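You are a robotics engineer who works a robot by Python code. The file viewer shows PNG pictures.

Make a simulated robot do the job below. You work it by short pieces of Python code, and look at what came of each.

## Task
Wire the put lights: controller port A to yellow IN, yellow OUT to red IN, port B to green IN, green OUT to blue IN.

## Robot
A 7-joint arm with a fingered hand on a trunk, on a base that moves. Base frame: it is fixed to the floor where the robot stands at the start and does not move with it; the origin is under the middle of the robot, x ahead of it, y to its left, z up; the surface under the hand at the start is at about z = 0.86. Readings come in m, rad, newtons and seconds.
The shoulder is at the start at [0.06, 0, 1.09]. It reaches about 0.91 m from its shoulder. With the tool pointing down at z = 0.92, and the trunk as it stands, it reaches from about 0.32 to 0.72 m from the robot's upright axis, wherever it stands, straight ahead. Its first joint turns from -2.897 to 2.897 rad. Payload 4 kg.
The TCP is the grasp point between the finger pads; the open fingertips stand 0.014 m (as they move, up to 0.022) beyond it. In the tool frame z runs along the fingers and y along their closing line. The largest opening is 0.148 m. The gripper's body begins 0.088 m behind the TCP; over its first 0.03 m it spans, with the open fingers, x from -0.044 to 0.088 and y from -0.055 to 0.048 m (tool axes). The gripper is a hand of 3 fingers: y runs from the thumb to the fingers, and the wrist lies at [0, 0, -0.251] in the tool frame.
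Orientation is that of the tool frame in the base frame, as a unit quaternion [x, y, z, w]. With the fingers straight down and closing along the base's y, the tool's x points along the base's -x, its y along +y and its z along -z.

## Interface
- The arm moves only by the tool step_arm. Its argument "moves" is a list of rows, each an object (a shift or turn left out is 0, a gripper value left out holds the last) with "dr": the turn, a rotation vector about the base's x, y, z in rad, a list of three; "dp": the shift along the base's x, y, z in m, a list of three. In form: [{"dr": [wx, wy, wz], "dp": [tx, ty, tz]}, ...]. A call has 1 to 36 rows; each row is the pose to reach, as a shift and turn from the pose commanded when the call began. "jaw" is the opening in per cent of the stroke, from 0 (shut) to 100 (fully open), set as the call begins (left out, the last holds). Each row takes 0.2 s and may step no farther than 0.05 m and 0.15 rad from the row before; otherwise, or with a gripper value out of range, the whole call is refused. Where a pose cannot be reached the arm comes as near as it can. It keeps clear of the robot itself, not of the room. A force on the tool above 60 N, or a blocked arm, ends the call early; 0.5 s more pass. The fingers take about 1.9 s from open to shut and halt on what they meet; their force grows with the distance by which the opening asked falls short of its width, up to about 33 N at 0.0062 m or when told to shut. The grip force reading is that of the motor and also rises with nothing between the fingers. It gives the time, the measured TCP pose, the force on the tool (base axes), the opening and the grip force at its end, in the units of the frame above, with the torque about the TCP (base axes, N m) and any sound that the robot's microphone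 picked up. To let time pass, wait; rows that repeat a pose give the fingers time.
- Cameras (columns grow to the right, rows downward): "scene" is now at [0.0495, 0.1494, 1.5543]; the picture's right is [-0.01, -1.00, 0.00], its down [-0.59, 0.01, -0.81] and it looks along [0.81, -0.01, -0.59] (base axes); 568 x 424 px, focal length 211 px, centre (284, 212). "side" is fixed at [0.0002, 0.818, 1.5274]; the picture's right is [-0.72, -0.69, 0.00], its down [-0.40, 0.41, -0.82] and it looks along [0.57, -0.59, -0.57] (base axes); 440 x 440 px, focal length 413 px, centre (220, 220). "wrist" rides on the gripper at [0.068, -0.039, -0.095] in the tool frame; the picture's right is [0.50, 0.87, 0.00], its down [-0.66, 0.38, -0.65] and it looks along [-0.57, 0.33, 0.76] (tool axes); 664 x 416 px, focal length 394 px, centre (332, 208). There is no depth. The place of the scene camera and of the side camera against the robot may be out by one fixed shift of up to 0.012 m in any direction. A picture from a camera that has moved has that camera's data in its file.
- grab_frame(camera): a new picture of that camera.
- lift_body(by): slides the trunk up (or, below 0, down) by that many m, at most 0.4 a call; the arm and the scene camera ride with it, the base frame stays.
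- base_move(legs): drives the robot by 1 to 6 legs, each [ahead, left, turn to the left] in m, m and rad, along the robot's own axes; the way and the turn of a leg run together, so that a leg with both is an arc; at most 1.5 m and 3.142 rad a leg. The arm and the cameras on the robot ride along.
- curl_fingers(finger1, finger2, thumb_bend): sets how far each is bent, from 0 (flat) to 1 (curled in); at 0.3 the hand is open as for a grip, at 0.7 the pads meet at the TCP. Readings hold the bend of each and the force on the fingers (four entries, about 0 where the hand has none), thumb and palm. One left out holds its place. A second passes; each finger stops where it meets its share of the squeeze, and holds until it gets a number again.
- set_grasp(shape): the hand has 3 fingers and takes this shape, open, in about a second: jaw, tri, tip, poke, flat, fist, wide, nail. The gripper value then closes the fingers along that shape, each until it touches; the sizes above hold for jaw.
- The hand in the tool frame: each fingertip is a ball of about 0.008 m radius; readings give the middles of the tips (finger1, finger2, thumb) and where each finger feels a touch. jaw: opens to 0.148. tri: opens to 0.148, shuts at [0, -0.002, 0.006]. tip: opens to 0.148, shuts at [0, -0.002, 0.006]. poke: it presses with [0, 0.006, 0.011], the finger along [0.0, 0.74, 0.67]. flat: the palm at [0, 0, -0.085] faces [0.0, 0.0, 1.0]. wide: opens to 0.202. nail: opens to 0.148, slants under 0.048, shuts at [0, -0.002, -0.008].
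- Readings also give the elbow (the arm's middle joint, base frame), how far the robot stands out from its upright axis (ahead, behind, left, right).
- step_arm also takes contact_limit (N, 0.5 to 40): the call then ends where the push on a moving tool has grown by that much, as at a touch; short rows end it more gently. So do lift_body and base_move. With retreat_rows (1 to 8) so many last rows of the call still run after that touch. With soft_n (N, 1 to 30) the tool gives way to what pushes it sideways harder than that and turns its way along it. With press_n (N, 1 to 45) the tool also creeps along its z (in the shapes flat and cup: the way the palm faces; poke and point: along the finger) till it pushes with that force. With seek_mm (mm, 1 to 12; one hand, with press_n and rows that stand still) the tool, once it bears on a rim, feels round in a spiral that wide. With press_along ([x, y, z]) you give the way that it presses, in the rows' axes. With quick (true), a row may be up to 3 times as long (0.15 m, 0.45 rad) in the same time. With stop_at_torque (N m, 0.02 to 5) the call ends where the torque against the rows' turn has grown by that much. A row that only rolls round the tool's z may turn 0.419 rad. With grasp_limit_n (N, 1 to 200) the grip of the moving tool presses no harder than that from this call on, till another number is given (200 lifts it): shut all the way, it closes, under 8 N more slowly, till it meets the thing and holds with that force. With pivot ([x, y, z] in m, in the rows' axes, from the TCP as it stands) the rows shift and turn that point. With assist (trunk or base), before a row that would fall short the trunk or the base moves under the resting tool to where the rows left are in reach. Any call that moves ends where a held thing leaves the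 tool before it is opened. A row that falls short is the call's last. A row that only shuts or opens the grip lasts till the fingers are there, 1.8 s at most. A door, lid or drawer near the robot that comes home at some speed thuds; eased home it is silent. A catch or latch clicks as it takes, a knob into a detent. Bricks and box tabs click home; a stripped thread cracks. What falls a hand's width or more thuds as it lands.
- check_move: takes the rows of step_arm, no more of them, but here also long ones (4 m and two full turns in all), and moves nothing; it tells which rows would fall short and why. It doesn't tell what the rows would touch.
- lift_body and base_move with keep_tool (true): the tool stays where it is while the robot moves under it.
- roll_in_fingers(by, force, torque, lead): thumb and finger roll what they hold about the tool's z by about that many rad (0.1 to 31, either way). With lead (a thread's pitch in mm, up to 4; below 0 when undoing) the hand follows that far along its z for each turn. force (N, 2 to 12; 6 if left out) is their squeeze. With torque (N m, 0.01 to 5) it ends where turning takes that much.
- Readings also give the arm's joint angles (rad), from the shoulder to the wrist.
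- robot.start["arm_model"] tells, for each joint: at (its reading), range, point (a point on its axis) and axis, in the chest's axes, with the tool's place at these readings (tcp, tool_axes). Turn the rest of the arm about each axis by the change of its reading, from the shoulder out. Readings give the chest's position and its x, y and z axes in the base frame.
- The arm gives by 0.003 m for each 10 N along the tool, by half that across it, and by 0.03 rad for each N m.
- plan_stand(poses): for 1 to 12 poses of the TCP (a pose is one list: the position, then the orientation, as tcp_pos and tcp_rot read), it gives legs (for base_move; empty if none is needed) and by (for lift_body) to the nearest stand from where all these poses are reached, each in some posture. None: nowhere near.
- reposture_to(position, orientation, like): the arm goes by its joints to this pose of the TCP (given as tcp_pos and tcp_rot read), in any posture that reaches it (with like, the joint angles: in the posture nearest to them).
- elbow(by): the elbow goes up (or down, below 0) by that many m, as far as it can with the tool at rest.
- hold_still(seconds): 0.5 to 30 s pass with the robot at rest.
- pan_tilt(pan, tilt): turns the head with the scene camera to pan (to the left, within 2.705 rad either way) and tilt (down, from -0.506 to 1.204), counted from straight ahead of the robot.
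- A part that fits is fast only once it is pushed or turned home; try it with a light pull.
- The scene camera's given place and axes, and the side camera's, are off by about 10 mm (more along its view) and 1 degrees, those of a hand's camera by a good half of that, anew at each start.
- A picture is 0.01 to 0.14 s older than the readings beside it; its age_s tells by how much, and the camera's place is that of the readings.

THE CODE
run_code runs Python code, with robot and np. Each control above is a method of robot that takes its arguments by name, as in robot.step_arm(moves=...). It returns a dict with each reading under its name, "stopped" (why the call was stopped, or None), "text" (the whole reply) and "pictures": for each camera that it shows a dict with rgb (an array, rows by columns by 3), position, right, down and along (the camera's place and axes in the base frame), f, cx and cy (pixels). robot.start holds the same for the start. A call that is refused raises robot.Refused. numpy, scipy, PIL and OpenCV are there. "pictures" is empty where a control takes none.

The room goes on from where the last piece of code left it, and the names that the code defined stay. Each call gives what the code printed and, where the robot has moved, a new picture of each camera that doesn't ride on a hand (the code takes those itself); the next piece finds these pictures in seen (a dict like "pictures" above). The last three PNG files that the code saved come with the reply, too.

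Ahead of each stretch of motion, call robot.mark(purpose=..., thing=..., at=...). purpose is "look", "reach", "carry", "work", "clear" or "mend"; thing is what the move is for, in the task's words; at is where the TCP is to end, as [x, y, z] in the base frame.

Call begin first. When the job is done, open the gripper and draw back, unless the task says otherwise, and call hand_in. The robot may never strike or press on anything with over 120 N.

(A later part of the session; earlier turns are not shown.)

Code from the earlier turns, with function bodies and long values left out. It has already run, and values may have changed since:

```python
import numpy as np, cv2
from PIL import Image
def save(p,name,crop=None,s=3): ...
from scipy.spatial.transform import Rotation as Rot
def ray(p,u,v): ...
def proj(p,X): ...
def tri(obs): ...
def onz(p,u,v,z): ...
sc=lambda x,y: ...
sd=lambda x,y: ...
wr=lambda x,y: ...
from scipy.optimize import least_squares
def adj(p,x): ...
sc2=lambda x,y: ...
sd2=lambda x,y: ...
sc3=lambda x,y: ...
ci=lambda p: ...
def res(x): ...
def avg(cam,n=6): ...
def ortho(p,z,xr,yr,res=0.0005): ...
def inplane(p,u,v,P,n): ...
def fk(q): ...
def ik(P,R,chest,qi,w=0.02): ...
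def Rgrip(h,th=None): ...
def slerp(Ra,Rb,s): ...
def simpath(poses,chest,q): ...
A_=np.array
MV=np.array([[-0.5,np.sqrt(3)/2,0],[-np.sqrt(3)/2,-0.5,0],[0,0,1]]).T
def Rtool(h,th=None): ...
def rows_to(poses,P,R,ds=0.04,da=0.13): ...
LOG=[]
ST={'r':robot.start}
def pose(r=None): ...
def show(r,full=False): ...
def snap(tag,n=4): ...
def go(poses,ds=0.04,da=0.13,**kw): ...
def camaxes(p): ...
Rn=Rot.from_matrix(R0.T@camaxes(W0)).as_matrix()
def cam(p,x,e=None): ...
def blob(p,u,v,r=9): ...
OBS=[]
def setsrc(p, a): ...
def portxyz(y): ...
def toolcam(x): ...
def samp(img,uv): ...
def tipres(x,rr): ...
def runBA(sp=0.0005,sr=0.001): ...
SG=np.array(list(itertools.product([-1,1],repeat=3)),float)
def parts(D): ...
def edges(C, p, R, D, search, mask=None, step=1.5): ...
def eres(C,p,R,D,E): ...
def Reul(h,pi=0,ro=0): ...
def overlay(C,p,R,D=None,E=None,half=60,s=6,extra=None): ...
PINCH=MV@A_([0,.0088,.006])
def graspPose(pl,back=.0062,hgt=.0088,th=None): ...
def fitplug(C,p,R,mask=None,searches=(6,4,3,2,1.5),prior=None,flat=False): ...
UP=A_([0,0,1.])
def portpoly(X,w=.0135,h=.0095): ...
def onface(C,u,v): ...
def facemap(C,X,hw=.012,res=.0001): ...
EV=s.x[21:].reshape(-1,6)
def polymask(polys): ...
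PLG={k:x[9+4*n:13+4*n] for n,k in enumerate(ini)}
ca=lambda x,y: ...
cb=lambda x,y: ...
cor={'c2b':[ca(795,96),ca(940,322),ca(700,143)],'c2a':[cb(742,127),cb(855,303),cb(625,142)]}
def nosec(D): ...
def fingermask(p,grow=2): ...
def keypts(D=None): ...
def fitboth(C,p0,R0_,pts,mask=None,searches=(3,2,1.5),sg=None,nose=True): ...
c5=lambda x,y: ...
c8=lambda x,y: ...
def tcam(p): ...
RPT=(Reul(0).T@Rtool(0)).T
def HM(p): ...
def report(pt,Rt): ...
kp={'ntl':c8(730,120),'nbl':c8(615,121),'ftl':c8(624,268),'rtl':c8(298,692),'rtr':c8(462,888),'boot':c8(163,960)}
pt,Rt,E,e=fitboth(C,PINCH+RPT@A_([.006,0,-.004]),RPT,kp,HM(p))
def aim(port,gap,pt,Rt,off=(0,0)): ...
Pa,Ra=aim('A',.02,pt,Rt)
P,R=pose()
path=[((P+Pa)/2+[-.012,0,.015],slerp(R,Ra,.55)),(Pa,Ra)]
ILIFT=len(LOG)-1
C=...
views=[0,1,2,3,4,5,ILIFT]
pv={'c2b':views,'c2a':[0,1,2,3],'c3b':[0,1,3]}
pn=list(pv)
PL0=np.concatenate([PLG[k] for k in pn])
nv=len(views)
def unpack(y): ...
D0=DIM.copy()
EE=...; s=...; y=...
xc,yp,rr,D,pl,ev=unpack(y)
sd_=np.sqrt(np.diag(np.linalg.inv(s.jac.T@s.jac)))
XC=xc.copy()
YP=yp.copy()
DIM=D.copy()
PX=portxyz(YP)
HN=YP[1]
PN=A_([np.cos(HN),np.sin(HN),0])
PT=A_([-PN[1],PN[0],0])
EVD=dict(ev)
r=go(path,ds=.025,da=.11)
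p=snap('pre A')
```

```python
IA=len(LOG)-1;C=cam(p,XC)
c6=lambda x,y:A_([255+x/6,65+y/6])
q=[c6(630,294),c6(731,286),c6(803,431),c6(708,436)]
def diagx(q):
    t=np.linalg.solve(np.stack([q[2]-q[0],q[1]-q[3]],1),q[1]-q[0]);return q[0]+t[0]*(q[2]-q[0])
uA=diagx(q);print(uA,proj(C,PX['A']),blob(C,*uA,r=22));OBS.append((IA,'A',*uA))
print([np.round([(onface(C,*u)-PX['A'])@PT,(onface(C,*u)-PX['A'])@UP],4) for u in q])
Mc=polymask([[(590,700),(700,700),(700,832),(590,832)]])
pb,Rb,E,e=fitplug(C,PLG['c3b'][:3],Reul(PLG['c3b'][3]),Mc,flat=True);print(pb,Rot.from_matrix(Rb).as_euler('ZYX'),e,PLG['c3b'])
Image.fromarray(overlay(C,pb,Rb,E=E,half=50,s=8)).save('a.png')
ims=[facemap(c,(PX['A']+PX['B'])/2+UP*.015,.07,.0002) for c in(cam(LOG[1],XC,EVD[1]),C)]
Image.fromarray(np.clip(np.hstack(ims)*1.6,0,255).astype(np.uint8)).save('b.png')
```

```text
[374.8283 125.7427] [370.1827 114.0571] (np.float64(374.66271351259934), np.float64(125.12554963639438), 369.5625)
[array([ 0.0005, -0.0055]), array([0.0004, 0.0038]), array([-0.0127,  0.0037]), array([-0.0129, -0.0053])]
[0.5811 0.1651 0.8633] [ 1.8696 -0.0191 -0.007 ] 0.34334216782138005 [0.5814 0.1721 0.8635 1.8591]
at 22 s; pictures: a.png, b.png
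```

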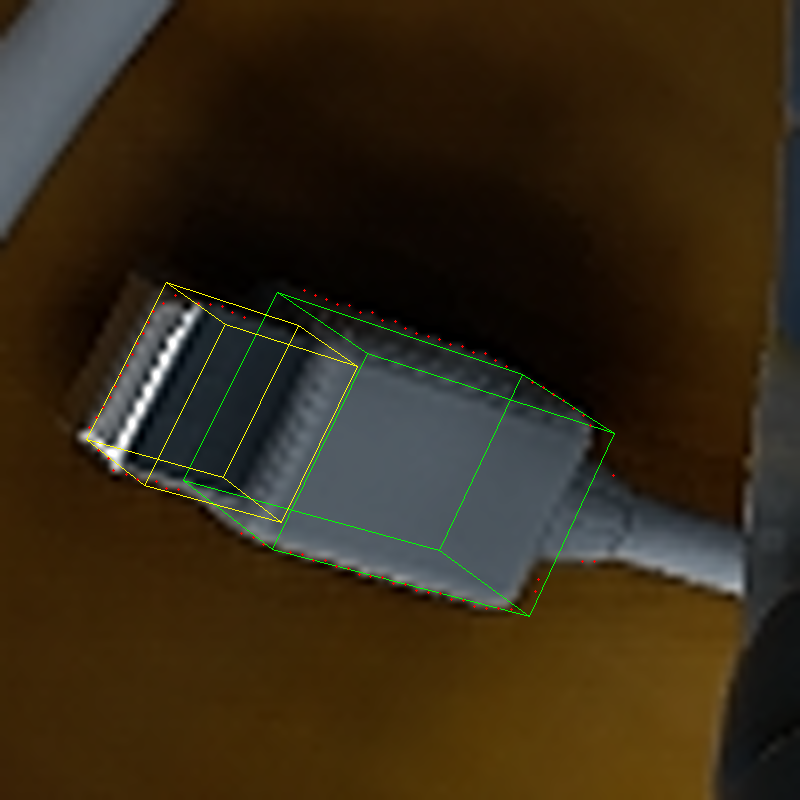

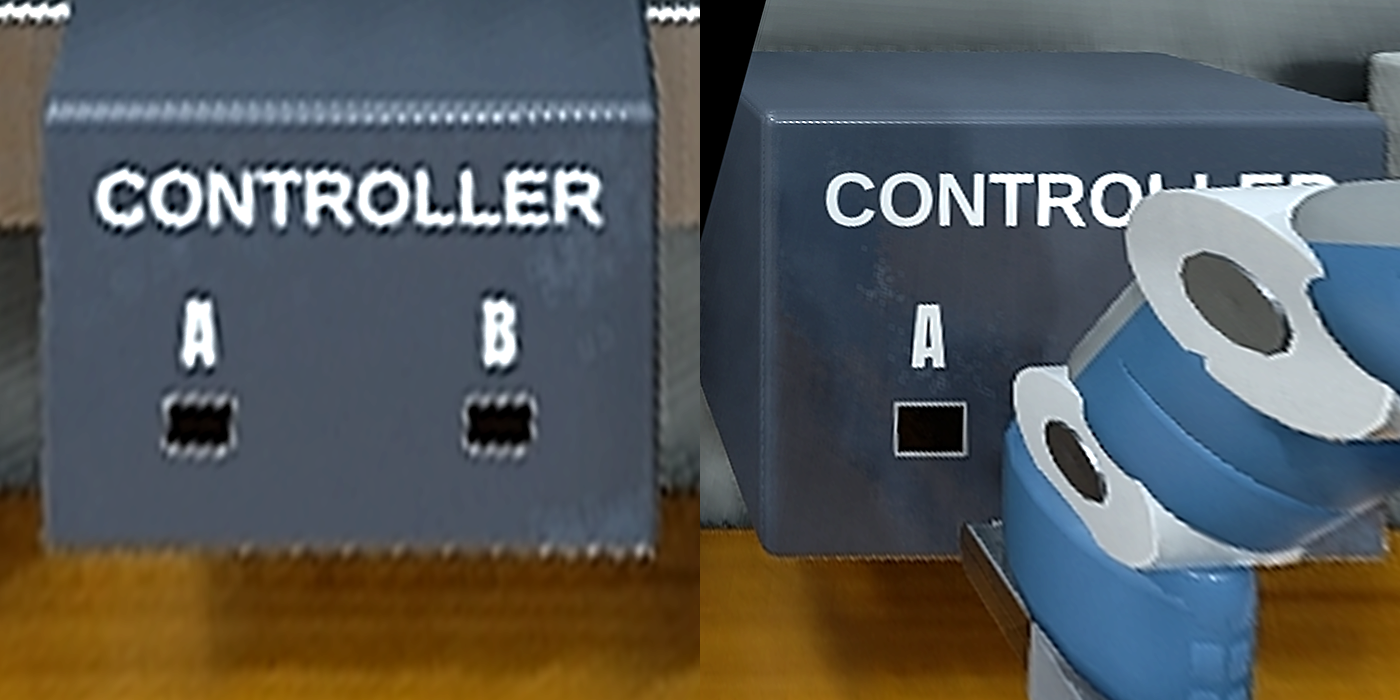

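```python
X0f=(PX['A']+PX['B'])/2+UP*.015
def f2X(x,y): return X0f+PT*(.07-x*.0002)+UP*(.07-y*.0002)
G=[cv2.GaussianBlur(im.astype(np.float32).mean(2),(0,0),s_) for im,s_ in zip(ims,(1,3))]
FO=[];C1=cam(LOG[1],XC,EVD[1])
for n,(x_,y_,hw,hh) in enumerate([(135,198,45,40),(225,198,45,40),(330,198,50,40),(199,333,30,42)]):
    t=G[0][y_-hh:y_+hh,x_-hw:x_+hw];m=cv2.matchTemplate(G[1][y_-hh-10:y_+hh+15,x_-hw+15:x_+hw+45],t,cv2.TM_CCOEFF_NORMED)
    j,i=np.unravel_index(m.argmax(),m.shape);sub=lambda a,b,c:(a-c)/(2*(a-2*b+c))
    dx=i+15+sub(*m[j,i-1:i+2]);dy=j-10+sub(*m[j-1:j+2,i]);print(dx,dy,m.max())
    FO+=[(1,n,proj(C1,f2X(x_,y_))),(IA,n,proj(C,f2X(x_+dx,y_+dy)))]
F0=A_([[(f2X(a,b)-PX['A'])@PT,(f2X(a,b)-PX['A'])@UP] for a,b in((135,198),(225,198),(330,198),(199,333))])
views=[0,1,2,3,4,5,ILIFT,IA];nv=len(views)
def unpack(y): return y[:7],y[7:20],y[20],y[21:30],y[30:42].reshape(3,4),dict(zip(views,y[50:].reshape(nv,6)))
def fullBA(wt):
    y=np.r_[XC,YP,.009,DIM,np.concatenate([PLG[k] for k in pn]),F0.ravel(),np.concatenate([EVD.get(i,np.zeros(6)) for i in views])]
    def f(y):
        xc,yp,rr,D,pl,ev=unpack(y);X=portxyz(yp);CC={i:cam(LOG[i],xc,ev[i]) for i in views};Ev=y[50:].reshape(nv,6);Ff=y[42:50].reshape(4,2);t_=A_([-np.sin(yp[1]),np.cos(yp[1]),0])
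        r=[(proj(CC[i],X[k])-[u,v])/0.35 for i,k,u,v in OBS]
        r+=[(proj(CC[i],X['A']+t_*Ff[n,0]+UP*Ff[n,1])-u)/.4 for i,n,u in FO]
        r+=[np.tanh(eres(CC[i],pl[n,:3],Reul(pl[n,3]),D,E)/1.5)*1.5/1.0 for n,i,E in EE]
        r+=[(proj(CC[5],pl[0,:3]+nosec(D)@Reul(pl[0,3]).T)-cor['c2b']).ravel()/.5]
        K=keypts(D);r+=[(proj(CC[IA],pl[2,:3]+Reul(pl[2,3])@K[k])-u)/.8 for k,u in c3k.items()]
        t=tipres(xc,rr);t=0.0007*np.tanh(t/0.0007)
        r+=[xc[:3]/0.01,xc[3:6]/0.01,xc[6:7]/0.0005,(Ev[:,:3]/.0007).ravel(),(Ev[:,3:]/.0015).ravel(),wt*t/0.0012,[(rr-.009)/.01],(np.diff(yp[3:])+[.06,.12,.06,.12,.06,.12,.06,.12,.06])/0.0001,(D-D0)/.001,(pl[:,2]-pl[:,2].mean())/.0002]
        return np.concatenate(r)
    s=least_squares(f,y,x_scale=.001,max_nfev=25);y=s.x
    xc,yp,rr,D,pl,ev=unpack(y);sd_=np.sqrt(np.diag(np.linalg.inv(s.jac.T@s.jac)))
    print(s.cost,xc,sd_[:6],yp[:3],'\nD',D,'\n',pl,'\n',y[50:].reshape(nv,6));return y
cc=proj(C,pb);o=A_([int(cc[0]-50),int(np.clip(cc[1]-50,0,316))])
c3k={'rtl':o+A_([508,603])/8,'rtr':o+A_([590,430])/8}
y0_=fullBA(0);y1_=fullBA(1)
```

```text
28.884453415870667 1.4177709817886353 0.9601682
30.40670895576477 0.9042224436998367 0.9635664
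31.93996063247323 1.732770711183548 0.95460826
29.466545432806015 3.0325932726264 0.96958816
35.40308943912605 [ 0.0102 -0.0029 -0.0072  0.0028 -0.0008 -0.003  -0.0001] [0.0011 0.0007 0.0012 0.0014 0.0014 0.0022] [0.6772 0.0811 0.9445] 
D [0.0274 0.0147 0.0123 0.0111 0.0114 0.0079 0.01   0.0048 0.0031] 
 [[0.555  0.3604 0.8688 1.2199]
 [0.5964 0.3456 0.8687 1.2192]
 [0.5774 0.1706 0.8686 1.8607]] 
 [[ 0.0002  0.     -0.0001 -0.0007 -0.0002  0.0003]
 [-0.0003 -0.0001  0.0001  0.0002  0.0001 -0.0003]
 [-0.0007  0.0003  0.0001  0.0005  0.0012  0.0004]
 [ 0.0005 -0.0005  0.0004 -0.0002 -0.0002 -0.0007]
 [ 0.0006  0.0002 -0.0006 -0.0001 -0.0003 -0.0002]
 [ 0.0003 -0.0003  0.0007  0.0005 -0.0002 -0.0001]
 [-0.0005  0.0003 -0.0004 -0.0001 -0.0005 -0.0002]
 [-0.0001  0.0001 -0.0002 -0.0005  0.0002  0.0006]]
49.926109464189445 [ 0.0096 -0.0028 -0.0065  0.0028 -0.0007 -0.003  -0.0002] [0.0006 0.0004 0.0009 0.0013 0.0012 0.0018] [0.6776 0.0811 0.9438] 
D [0.0274 0.0147 0.0123 0.0111 0.0114 0.0079 0.01   0.0048 0.0031] 
 [[0.5555 0.3605 0.8681 1.2198]
 [0.5969 0.3457 0.8679 1.2191]
 [0.5779 0.1707 0.8679 1.8608]] 
 [[ 0.0001  0.     -0.0001 -0.0007 -0.0002  0.0003]
 [-0.0004 -0.0002  0.0001  0.0003  0.0002 -0.0003]
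 [-0.0007  0.0002  0.0001  0.0004  0.0011  0.0003]
 [ 0.0005 -0.0006  0.0004 -0.0003 -0.0002 -0.0007]
 [ 0.0006  0.0001 -0.0006 -0.0001 -0.0003 -0.0002]
 [ 0.0003 -0.0004  0.0007  0.0005 -0.0002 -0.0001]
 [-0.0005  0.0002 -0.0004 -0.0001 -0.0005 -0.0003]
 [ 0.      0.0005 -0.0002 -0.0005  0.0002  0.0006]]
at 22 s; pictures: none, as the robot has not moved
```

```python
xc,yp,rr,D,pl,ev=unpack((y1_+y0_)/2)
XC=xc.copy();YP=yp.copy();DIM=D.copy();PX=portxyz(YP);HN=YP[1];PN=A_([np.cos(HN),np.sin(HN),0]);PT=A_([-PN[1],PN[0],0])
for n,k in enumerate(pn): PLG[k]=pl[n].copy()
EVD=dict(ev);ZB=pl[:,2].mean()-DIM[2]/2;print(ZB,PX['A'])
kp={'ntl':c6(568,447),'nbl':c6(472,452),'ftl':c6(472,563),'rtl':c6(200,885),'rtr':c6(333,1025),'boot':c6(104,1080)}
save(p,'b.png',(255,125,375,265),8)
C=tcam(p)
pt,Rt,E,e=fitboth(C,pt,Rt,kp,HM(p));print(e);report(pt,Rt)
Image.fromarray(overlay(C,pt,Rt,E=E,half=75,s=7)).save('a.png')
def status(port,p,pt,Rt,e=None):
    P,R=p['P'],Rot.from_matrix(camaxes(p)).as_matrix()@Rn.T
    if e is not None: P=P+e[:3];R=Rot.from_rotvec(e[3:6]).as_matrix()@R
    d=P+R@(pt+Rt@keypts()['nose'])-PX[port]
    print('nose-port mm (in, left, up)',np.round(A_([d@PN,d@PT,d@UP])*1e3,2),'yaw,pitch,roll',np.round(np.degrees(Rot.from_matrix(Reul(HN).T@R@Rt).as_euler('ZYX')),1));return P,R
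status('A',p,pt,Rt,EVD[IA])
```

```text
0.8621771131396413 [0.6756 0.2716 0.9442]
[[-0.7, -0.2], [1.4, -2.0], [-0.2, -0.1], [1.5, 0.7], [-0.4, 1.5], [0.2, 0.1]]
plug in V [0.0021 0.006  0.0113] yaw,pitch,roll deg [ 0.5076 -5.7679  2.777 ] nose V [ 0.0019 -0.0102  0.0301]
  tip in plug frame [0.0058 0.0034 0.0161]
  tip in plug frame [-0.0034 -0.0131  0.0018]
  tip in plug frame [-0.0023  0.0126  0.0018]
  touch [-0.0039 -0.0079  0.0019]
  touch [-0.0018  0.0069  0.0015]
nose-port mm (in, left, up) [-21.08   5.28   2.43] yaw,pitch,roll [ 1.5 -4.   1.3]
at 22 s; pictures: b.png, a.png
```

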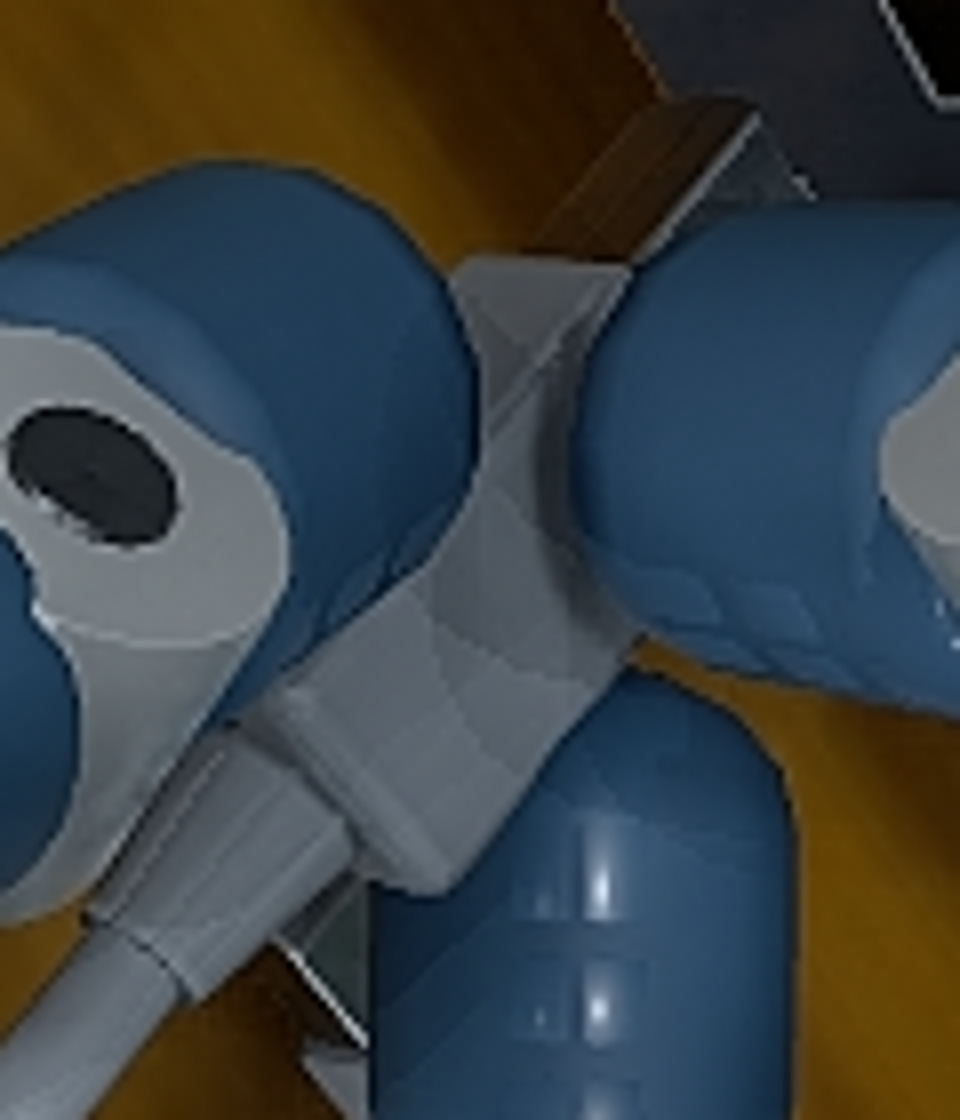

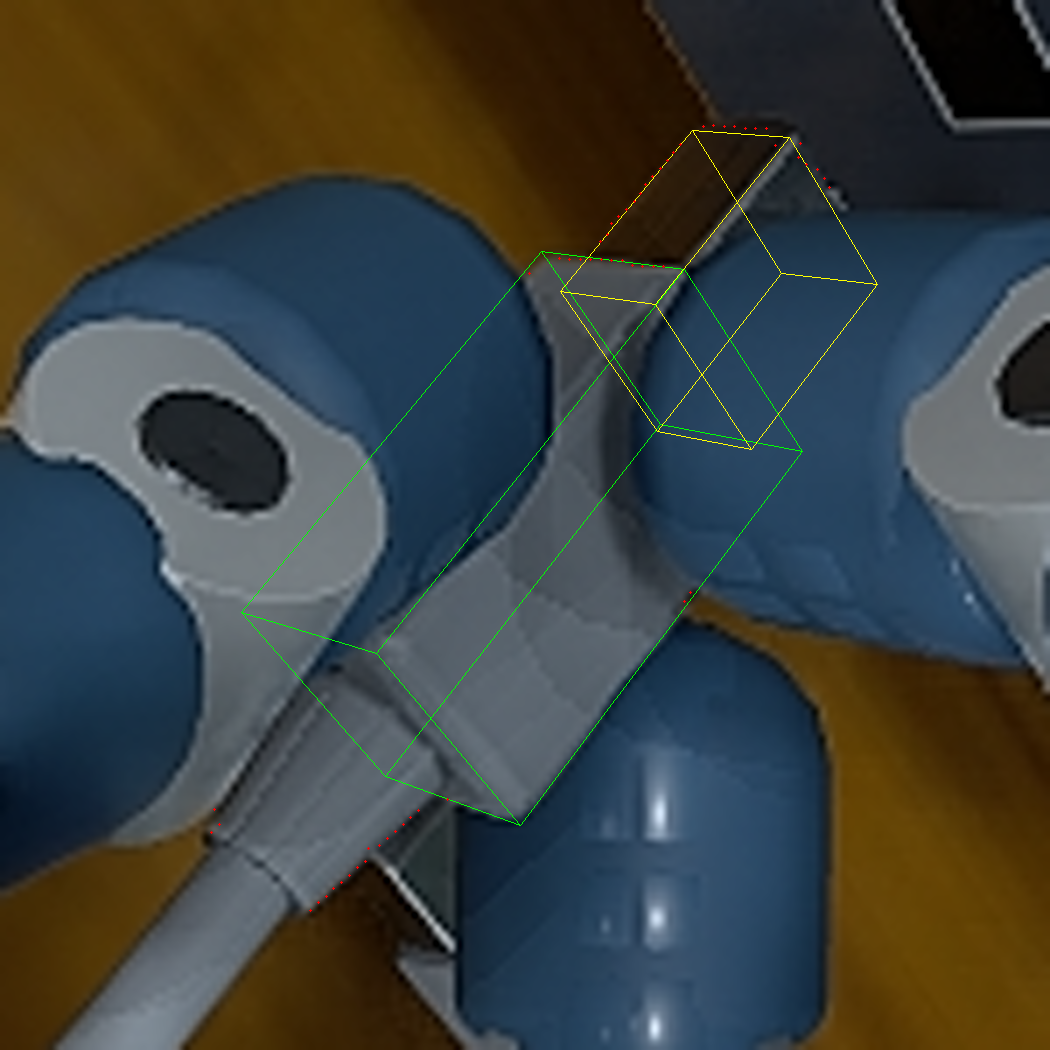

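```python
r=robot.step_arm(moves=[{'dp':(-PT*.004+PN*.003).tolist()},{'dp':(-PT*.005+PN*.006).tolist()}],grasp_limit_n=24);show(r)
r=robot.curl_fingers(finger2=0.74);show(r);print(r['fingertips'],r['finger_force'])
p=snap('pre A2');save(p,'a.png',(255,100,395,265),7)
```

```text
{'stopped': None, 'clock': 23.1, 'tcp_pos': [0.6311, 0.2697, 0.9541], 'wrist_force': [-0.2, -0.3, -0.4], 'wrist_torque': [-0.06, 0.0, 0.04], 'bend': [0.69, 0.64, 0.7], 'finger forces': [0.0, 5.2, 0.1, 0.1, 5.0, 0.0], 'joint angles': [-0.065, 0.031, -0.038, 1.751, 0.096, 0.433, 0.899]}
{'touch': [None, [-0.0107, 0.0054, 0.0077], [-0.0031, -0.0064, 0.0079]], "joints allow a turn about the tool's z of": [2.094, -3.84]}
{'stopped': None, 'clock': 24.0, 'tcp_pos': [0.6308, 0.2699, 0.9545], 'wrist_force': [0.1, 0.3, -1.1], 'wrist_torque': [-0.01, -0.01, -0.02], 'bend': [0.69, 0.66, 0.69], 'finger forces': [0.0, 7.0, 0.0, 0.1, 6.9, 0.1], 'joint angles': [-0.065, 0.031, -0.038, 1.751, 0.096, 0.433, 0.899]}
{'mean force': [-0.02, 0.01, -0.13], 'touch': [None, [-0.0098, 0.0052, 0.0073], [-0.002, -0.0082, 0.008]]}
[[0.009, 0.0046, 0.0051], [-0.01, 0.0098, 0.0075], [-0.0001, -0.0145, 0.0085]] 6.7
at 24 s; pictures: scene, side, a.png
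```

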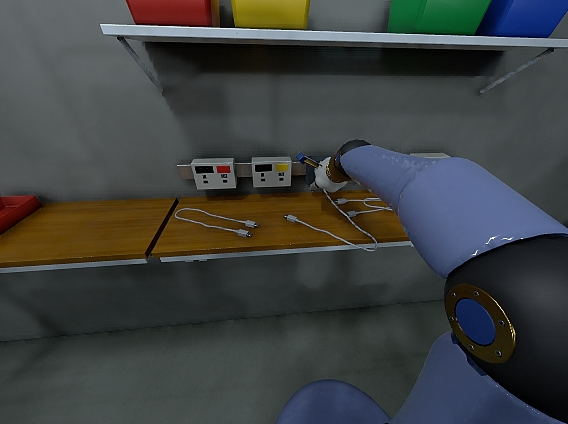

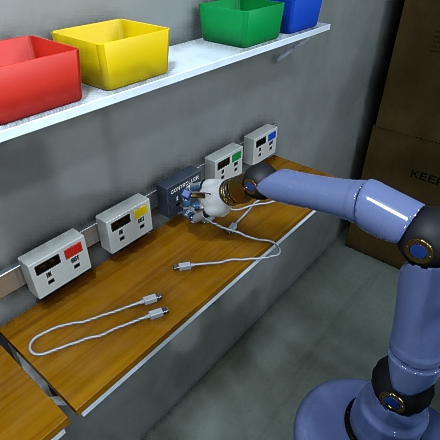

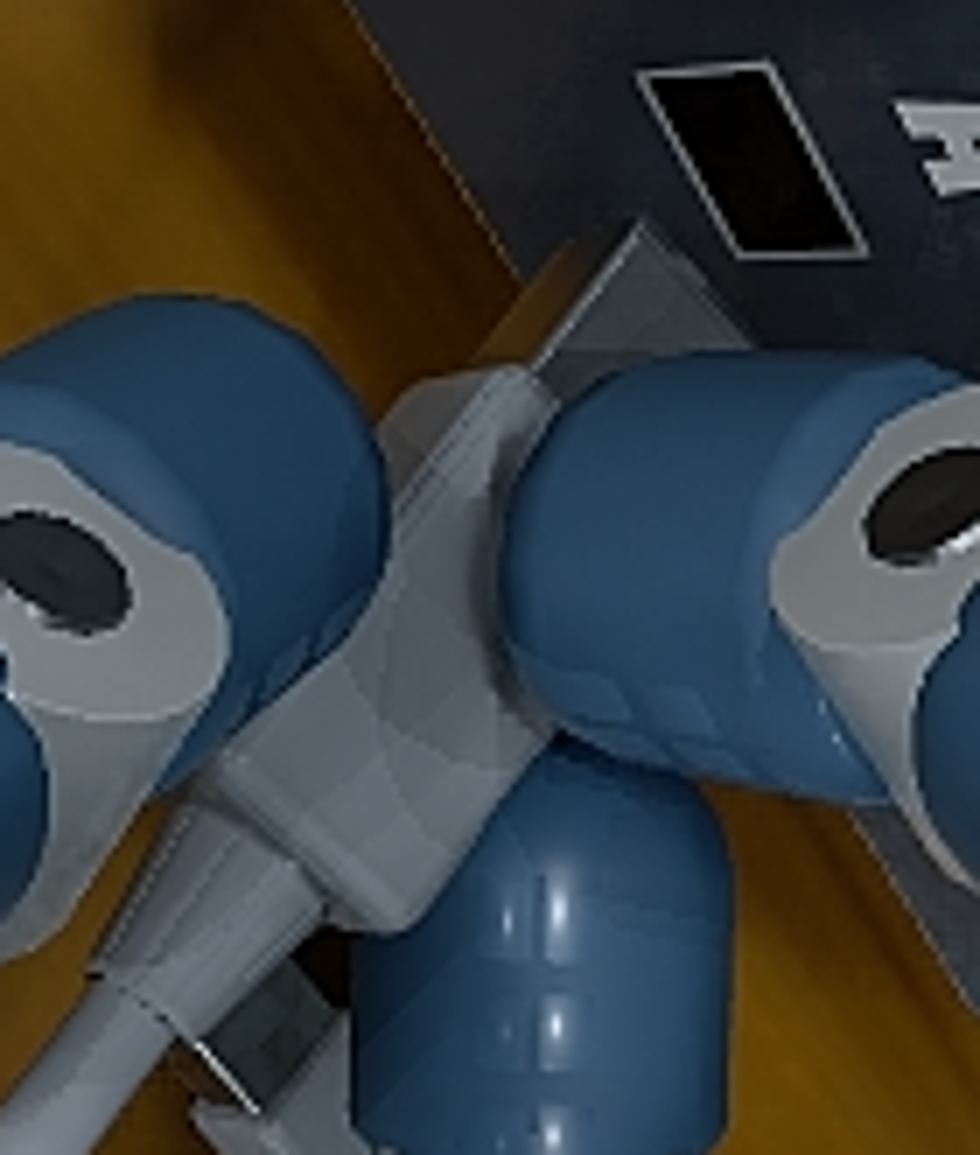

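```python
c7=lambda x,y:A_([255+x/7,100+y/7])
kp={'ntl':c7(642,220),'nbl':c7(568,240),'ftl':c7(520,368),'fbl':c7(420,382),'rtl':c7(213,768),'rtr':c7(405,930),'boot':c7(143,1010)}
def nosefilter(E,C,p,R):
    # drop samples on the nose's tapered end
    if len(E)==0: return E
    keep=~((E[:,0]==1)&(SG[np.clip(E[:,1].astype(int),0,7),0]>0)&(SG[np.clip(E[:,2].astype(int),0,7),0]>0)&(SG[np.clip(E[:,1].astype(int),0,7),1]>0)&(SG[np.clip(E[:,2].astype(int),0,7),1]>0))
    return E[keep]
def inhand(p,kp,pt,Rt,mask=None,searches=(2.5,1.5),wt=1):
    C=tcam(p);K=keypts();Xk=A_([K[k] for k in kp]);U=A_(list(kp.values()));wk=A_([[3 if k[0]=='n' else 1.5] for k in kp])
    F=lambda y:(pt+y[:3],Rt@Rot.from_rotvec(y[3:]).as_matrix());sg=A_([.01,.01,.01,.5,.5,.5])
    mid=(p['tips'][1]+p['tips'][2])/2
    kr=lambda y:np.r_[((proj(C,F(y)[0]+Xk@F(y)[1].T)-U)*wk).ravel(),wt*(F(y)[1].T@(mid-F(y)[0]))[1]/.001]
    x=least_squares(lambda y:np.r_[kr(y),y/sg],np.zeros(6),x_scale=[.001]*3+[.05]*3).x
    mask=HM(p) if mask is None else mask;E=None
    for se in searches:
        E=nosefilter(edges(C,*F(x),DIM,se,mask),C,*F(x))
        s=least_squares(lambda y:np.r_[eres(C,*F(y),DIM,E),kr(y),y/sg],x,loss='soft_l1',f_scale=.6,x_scale=[.001]*3+[.05]*3);x=s.x
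    print('corner res',np.round(kr(x)[:-1].reshape(-1,2)/wk,1).tolist());report(*F(x))
    return (*F(x),E)
pt,Rt,E=inhand(p,kp,pt,Rt)
def portcorners(X,w=.0131,h=.0091): return np.array([X+PT*a*w/2+UP*b*h/2 for a,b in((1,-1),(1,1),(-1,1),(-1,-1))])
def viewfix(p,obs,sp=.0007,sr=.0015):
    f=lambda e:np.r_[np.concatenate([(proj(cam(p,XC,e),X)-u)/s_ for X,u,s_ in obs]),e[:3]/sp,e[3:]/sr]
    e=least_squares(f,np.zeros(6),x_scale=.001).x;print('view fix',e,'res',np.round(f(e)[:-6],1));return e
q=[c7(651,81),c7(764,70),c7(852,248),c7(745,252)]
e=viewfix(p,[(X,u,.5) for X,u in zip(portcorners(PX['A']),q)])
P,R=status('A',p,pt,Rt,e)
Image.fromarray(overlay(cam(p,XC,e),P+R@pt,R@Rt,E=E,half=80,s=7,extra=[portcorners(PX['A'])])).save('a.png')
```

```text
corner res [[-0.1, 0.3], [0.0, -0.2], [-0.1, -0.5], [-0.3, -0.2], [-0.1, 0.0], [0.1, 1.0], [-0.2, 0.1]]
plug in V [0.0008 0.0042 0.0107] yaw,pitch,roll deg [  4.4383  -8.6693 -13.0138] nose V [-0.0011 -0.0128  0.0285]
  tip in plug frame [ 0.006  -0.0022  0.0141]
  tip in plug frame [-0.0029 -0.0127 -0.0002]
  tip in plug frame [-0.0027  0.0134  0.0022]
  touch [-0.0042 -0.0083 -0.0007]
  touch [-0.0025  0.0068  0.0022]
view fix [-0.0001 -0.001   0.0011 -0.0001 -0.0001 -0.0002] res [-1.2 -0.1  0.3  0.1  2.   0.3 -0.7  0.1]
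nose-port mm (in, left, up) [-14.49   2.16   4.6 ] yaw,pitch,roll [  5.3  -6.8 -14.4]
at 24 s; pictures: a.png
```

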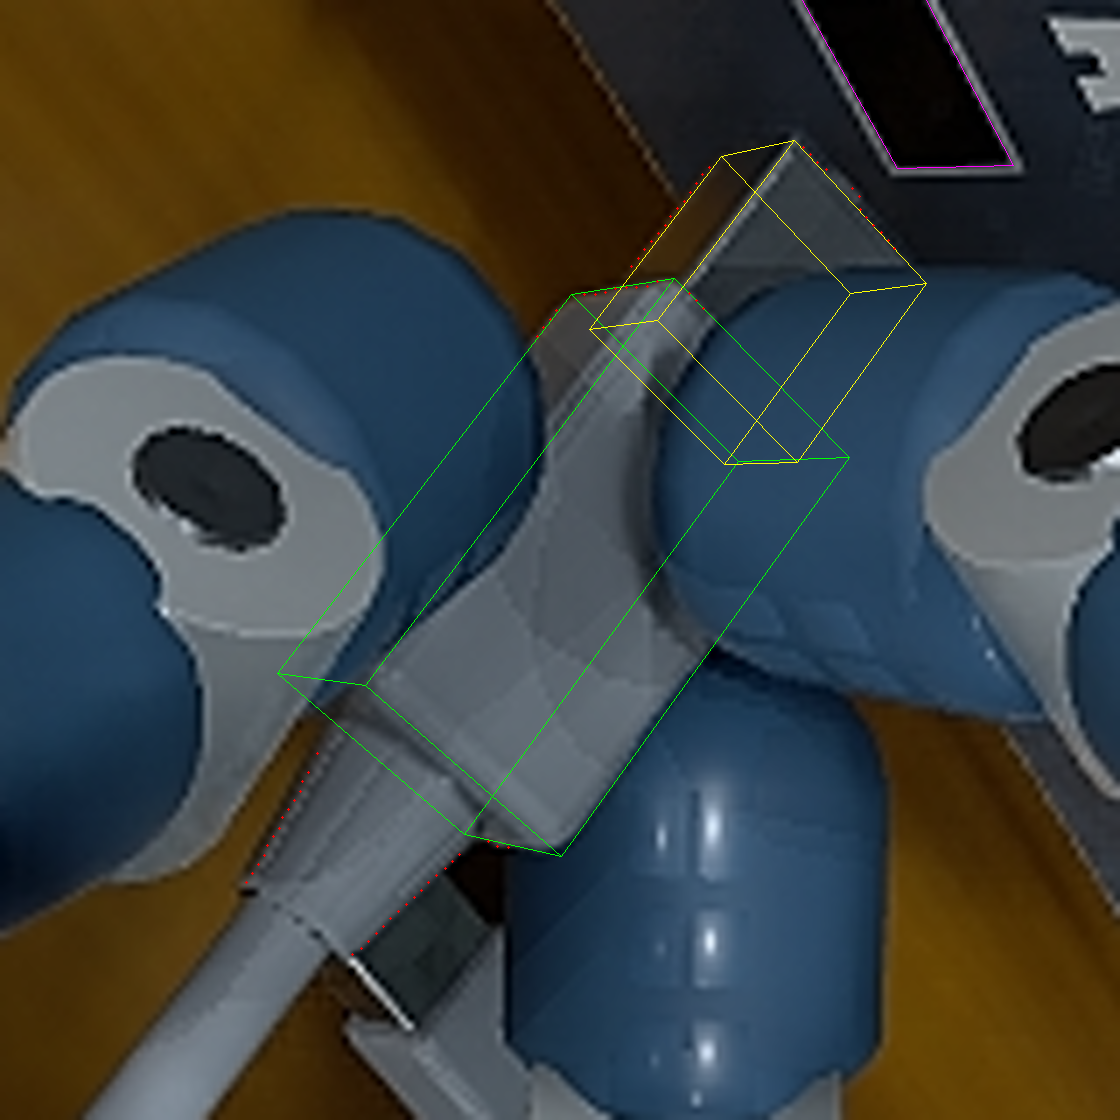

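```python
def goaim(port,gap,p,e,pt,Rt,off=(0,0),ds=.006,da=.07,**kw):
    P,R=p['P'],Rot.from_matrix(camaxes(p)).as_matrix()@Rn.T
    P=P+e[:3];R=Rot.from_rotvec(e[3:6]).as_matrix()@R
    Pa,Ra=aim(port,gap,pt,Rt,off)
    r=robot.step_arm(moves=rows_to([(Pa,Ra)],P,R,ds,da),**kw);show(r);return r
r=goaim('A',.005,p,e,pt,Rt)
p=snap('near A');save(p,'a.png',(255,100,395,265),7)
status('A',p,pt,Rt)
```

```text
{'stopped': None, 'clock': 25.5, 'tcp_pos': [0.6417, 0.2687, 0.9551], 'wrist_force': [-1.4, -0.8, -0.3], 'wrist_torque': [-0.02, 0.01, 0.03], 'bend': [0.69, 0.66, 0.7], 'finger forces': [0.1, 7.0, 0.0, 0.0, 6.9, 0.0], 'joint angles': [-0.016, 0.127, -0.052, 1.566, 0.293, 0.67, 0.942]}
{'touch': [None, [-0.0091, 0.0051, 0.0073], [-0.0018, -0.009, 0.0072]], "joints allow a turn about the tool's z of": [2.094, -4.014]}
nose-port mm (in, left, up) [-4.55  0.87  0.5 ] yaw,pitch,roll [ 0.1 -0.  -0.3]
at 25 s; pictures: scene, side, a.png
```

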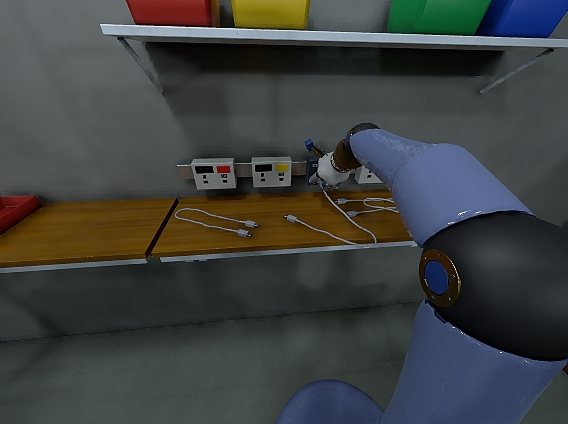

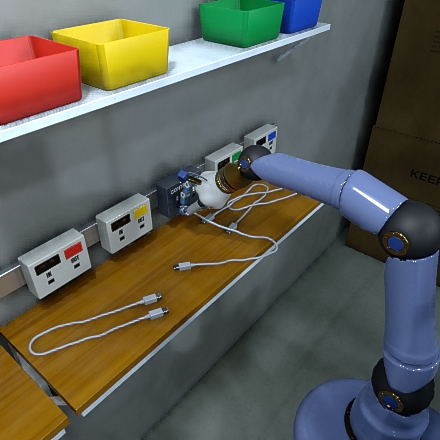

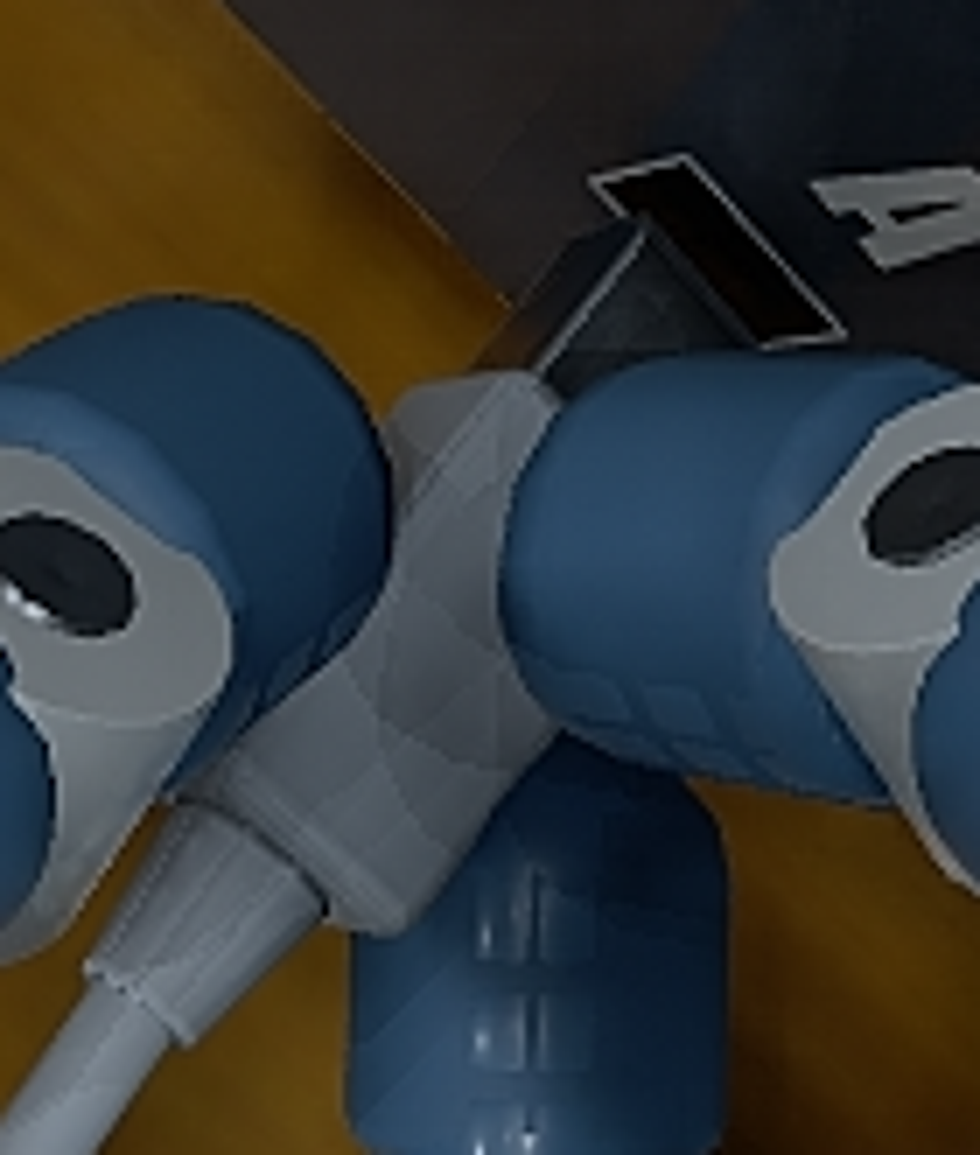

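```python
kp={'ntl':c7(647,225),'nbl':c7(572,241),'ftl':c7(523,372),'fbl':c7(420,384),'rtl':c7(212,770),'rtr':c7(403,933),'boot':c7(138,1008)}
pt,Rt,E=inhand(p,kp,pt,Rt)
q=[c7(601,182),c7(684,163),c7(833,332)]
e=viewfix(p,[(X,u,.5) for X,u in zip(portcorners(PX['A']),q)])
P,R=status('A',p,pt,Rt,e)
Image.fromarray(overlay(cam(p,XC,e),P+R@pt,R@Rt,E=E,half=80,s=7,extra=[portcorners(PX['A'])])).save('a.png')
def pushin(port,p,e,pt,Rt,depth=.0135,lim=6,off=(0,0),step=.002):
    P,R=p['P'],Rot.from_matrix(camaxes(p)).as_matrix()@Rn.T
    P=P+e[:3];R=Rot.from_rotvec(e[3:6]).as_matrix()@R
    nose=pt+Rt@keypts()['nose'];g=-(P+R@nose-PX[port])@PN
    poses=[aim(port,g_,pt,Rt,off) for g_ in(max(g-.001,.0025),-depth)]
    r=robot.step_arm(moves=rows_to(poses,P,R,step,.05),contact_limit=lim);show(r);return r
robot.mark(purpose='work',thing='plug into controller port A',at=aim('A',-.011,pt,Rt)[0].tolist())
r=pushin('A',p,e,pt,Rt,depth=.005,lim=4);print(r['text'])
p=snap('in A');save(p,'b.png',(255,100,395,265),7)
status('A',p,pt,Rt)
```

```text
corner res [[0.1, -0.0], [0.4, -0.2], [0.0, -0.7], [0.3, -0.5], [-0.2, -0.3], [-0.1, 0.9], [-0.3, 0.2]]
plug in V [0.0007 0.0042 0.0104] yaw,pitch,roll deg [  4.0535  -9.3372 -12.6982] nose V [-0.001  -0.0131  0.0281]
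  tip in plug frame [ 0.0062 -0.0021  0.0138]
  tip in plug frame [-0.0027 -0.0128 -0.0003]
  tip in plug frame [-0.0018  0.0122  0.0022]
  touch [-0.0036 -0.0081 -0.0003]
  touch [-0.0031  0.0075  0.0025]
view fix [ 0.0002  0.      0.0003 -0.      0.0001  0.0001] res [-1.1  0.6  0.4 -0.2  0.8 -0.4]
nose-port mm (in, left, up) [-4.47  0.71  1.25] yaw,pitch,roll [-0.4 -0.6 -0. ]
{'stopped': "stopped in row 5: the force on the tool changed by as much as was asked; the commanded pose now lies on the row's line, as far along as the tool got", 'clock': 27.0, 'tcp_pos': [0.6444, 0.2679, 0.9539], 'wrist_force': [-2.0, -0.4, 0.4], 'wrist_torque': [0.0, 0.03, 0.01], 'bend': [0.69, 0.66, 0.7], 'finger forces': [0.0, 6.9, 0.0, 0.0, 7.3, 0.0], 'joint angles': [-0.012, 0.141, -0.054, 1.548, 0.295, 0.684, 0.939]}
{'touch': [None, [-0.0109, 0.0053, 0.0063], [-0.002, -0.008, 0.0084]], "joints allow a turn about the tool's z of": [2.094, -4.014], 'stopped in row 5': "the force on the tool changed by as much as was asked; the commanded pose now lies on the row's line, as far along as the tool got"}
clock: 27.0
tcp_pos: [0.6444, 0.2679, 0.9539]
tcp_rot: [0.898, 0.201, 0.392, 0.004]
wrist_force: [-2.0, -0.4, 0.4]
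wrist_torque: [0.0, 0.03, 0.01]
finger_gap: 0.0063
finger_force: 6.9
shape: fingers
bend: [0.69, 0.66, 0.7]
finger forces: [0.0, 6.9, 0.0, 0.0, 7.3, 0.0]
fingertips: [[0.009, 0.0046, 0.0051], [-0.0126, 0.0103, 0.0073], [-0.0006, -0.0132, 0.0086]]
touch: [-, [-0.0109, 0.0053, 0.0063], [-0.002, -0.008, 0.0084]]
joint angles: [-0.012, 0.141, -0.054, 1.548, 0.295, 0.684, 0.939]
elbow: [0.1424, 0.2414, 1.1323]
joints allow a turn about the tool's z of: [2.094, -4.014]
trunk travel left (down, up): [-0.237, 0.353]
robot x, y, heading: [0.002, 0.2425, 0.005]
stands out: [0.67, 0.285, 0.329, 0.296]
chest position: [0.0008, 0.2439, 0.8023]
chest axes: [[1.0, 0.0006, 0.0001], [-0.0006, 1.0, -0.0001], [-0.0001, 0.0001, 1.0]]
head pan, tilt: [-0.014, 0.628]
stopped in row 5: the force on the tool changed by as much as was asked; the commanded pose now lies on the row's line, as far along as the tool got
nose-port mm (in, left, up) [-2.13 -0.28 -0.49] yaw,pitch,roll [-0.4 -0.1  0.1]
at 27 s; pictures: scene, side, a.png, b.png
```

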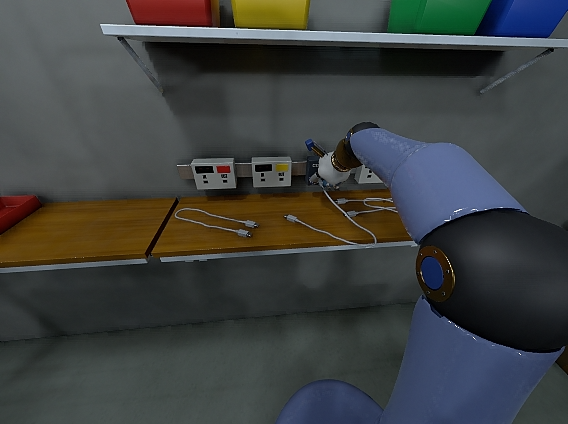

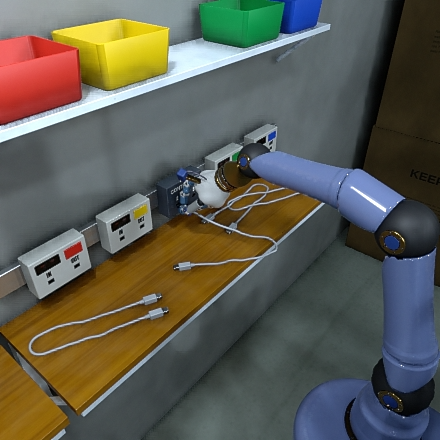

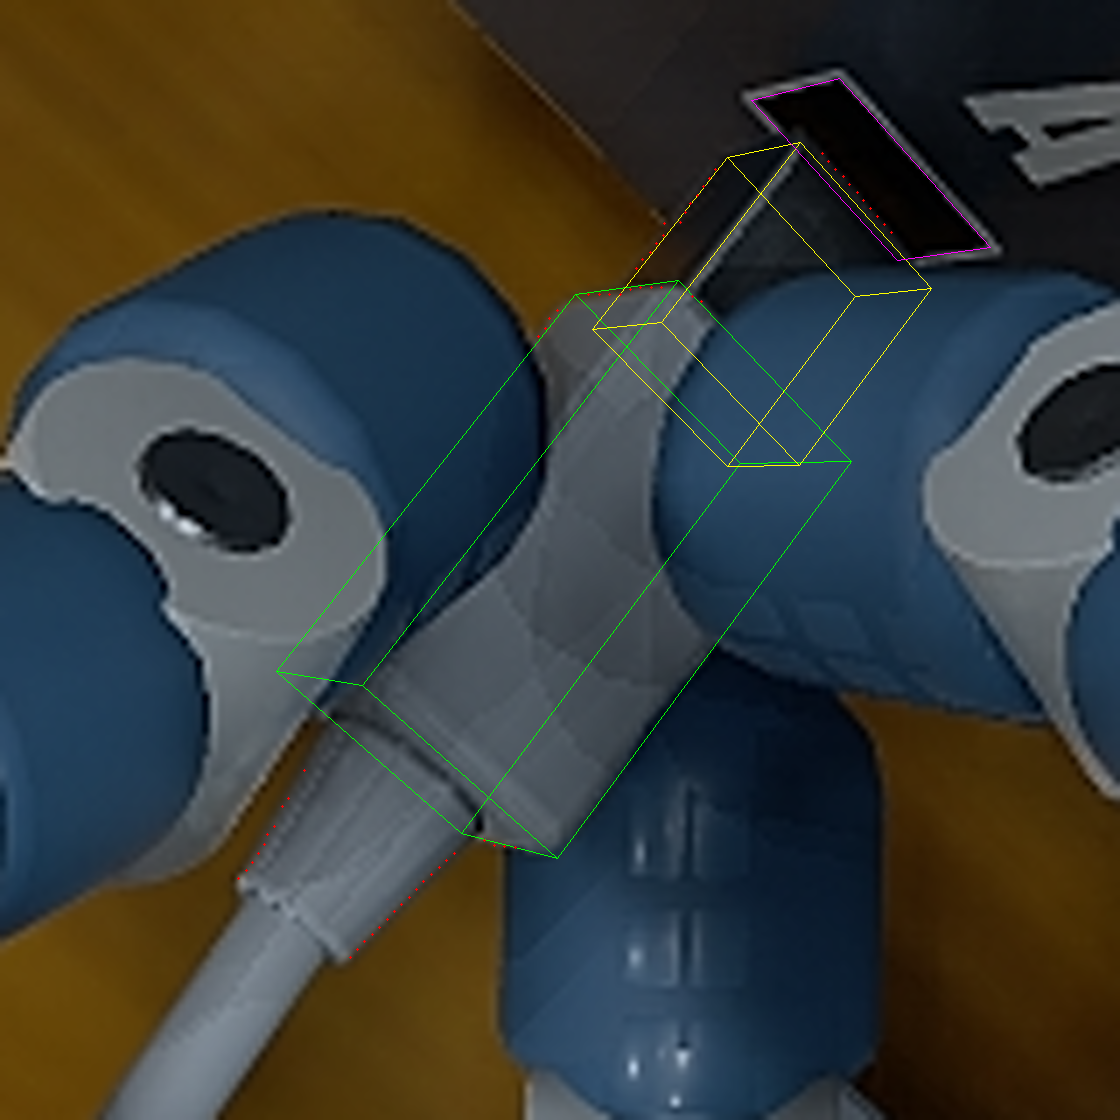

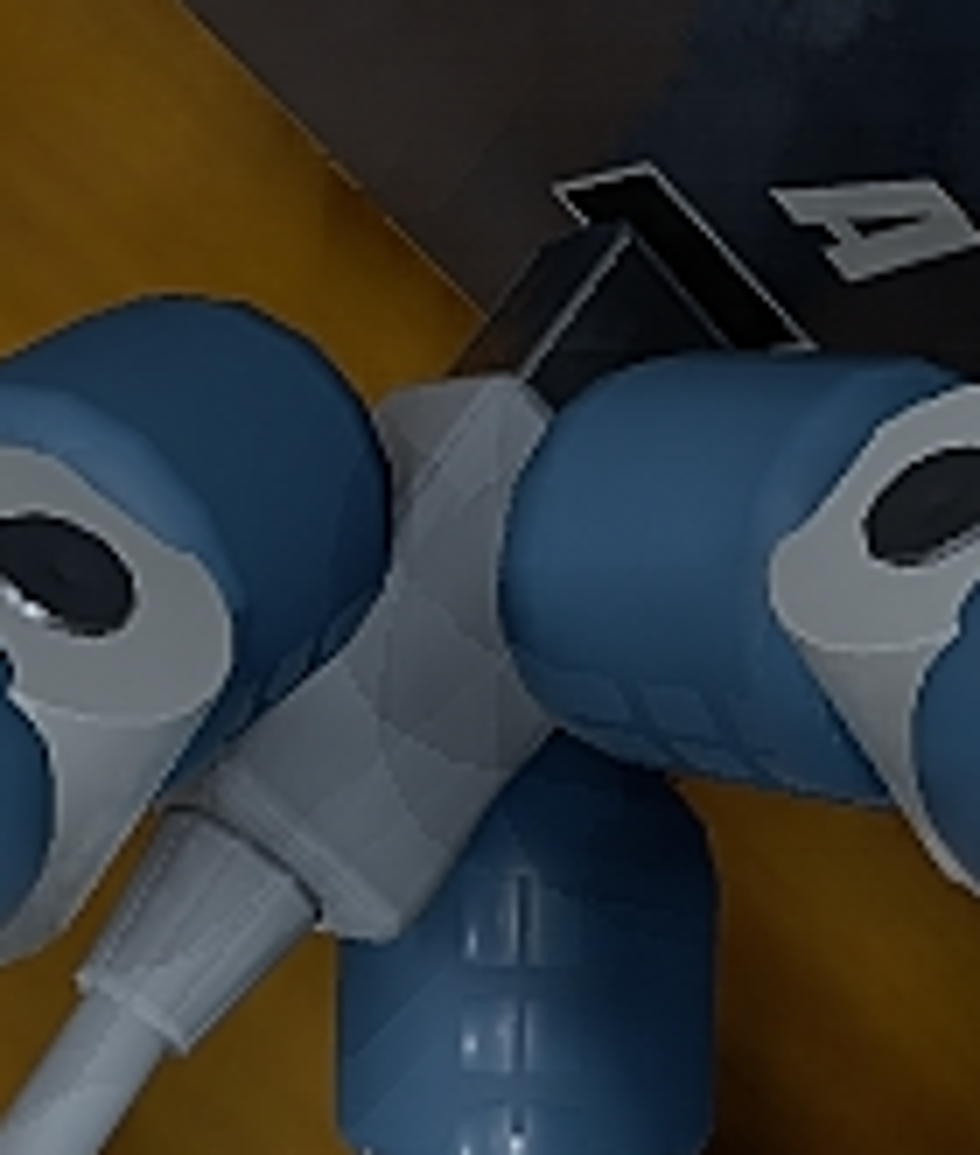

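```python
kp={'ntl':c7(632,233),'nbl':c7(556,246),'ftl':c7(512,376),'fbl':c7(405,388),'rtl':c7(203,775),'rtr':c7(394,938),'boot':c7(132,1017)}
pt2,Rt2,E=inhand(p,kp,pt,Rt)
q=[c7(566,191),c7(649,172),c7(805,343)]
e=viewfix(p,[(X,u,.5) for X,u in zip(portcorners(PX['A']),q)])
P,R=status('A',p,pt2,Rt2,e)
Cq=cam(p,XC,e);Cq['rgb']=np.clip(p['rgb'].astype(float)*2.5,0,255).astype(np.uint8)
a=cv2.resize(Cq['rgb'][112:172,315:385],None,fx=12,fy=12,interpolation=cv2.INTER_CUBIC)
Image.fromarray(a).save('a.png')
ims=[]
for i in(3,IA):
    Cq=cam(LOG[i],XC,EVD[i]);Cq['rgb']=np.clip(Cq['rgb'].astype(float)*1.8,0,255).astype(np.uint8)
    Rp=Reul(PLG['c3b'][3]);ims.append(overlay(Cq,PLG['c3b'][:3],Rp,half=48,s=8,extra=[PLG['c3b'][:3]+A_([[DIM[0]/2+DIM[3]+.002,a*.0045,b*.0028] for a,b in((1,1),(1,-1),(-1,-1),(-1,1))])@Rp.T]))
Image.fromarray(np.hstack(ims)).save('b.png')
Sb=avg('side',8);save(Sb,'c.png',(155,175,235,240),12)
```

```text
corner res [[0.0, -0.5], [-0.2, -0.6], [-0.0, -0.3], [-0.1, -0.7], [0.5, 0.5], [0.1, 1.1], [-0.4, 0.1]]
plug in V [0.0008 0.005  0.0105] yaw,pitch,roll deg [  4.4542  -8.4139 -10.3828] nose V [-0.0011 -0.012   0.0285]
  tip in plug frame [ 0.0065 -0.0017  0.0146]
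  tip in plug frame [-0.004  -0.0143 -0.0008]
  tip in plug frame [-0.0019  0.0119  0.0018]
  touch [-0.005  -0.0091  0.    ]
  touch [-0.0015  0.0066  0.002 ]
view fix [ 0.0003 -0.0007  0.0004 -0.     -0.     -0.0001] res [-0.5  0.4  0.6 -0.2  0.1 -0.1]
nose-port mm (in, left, up) [-2.4  -0.57 -1.02] yaw,pitch,roll [0.2 0.8 2.4]
at 27 s; pictures: a.png, b.png, c.png
```

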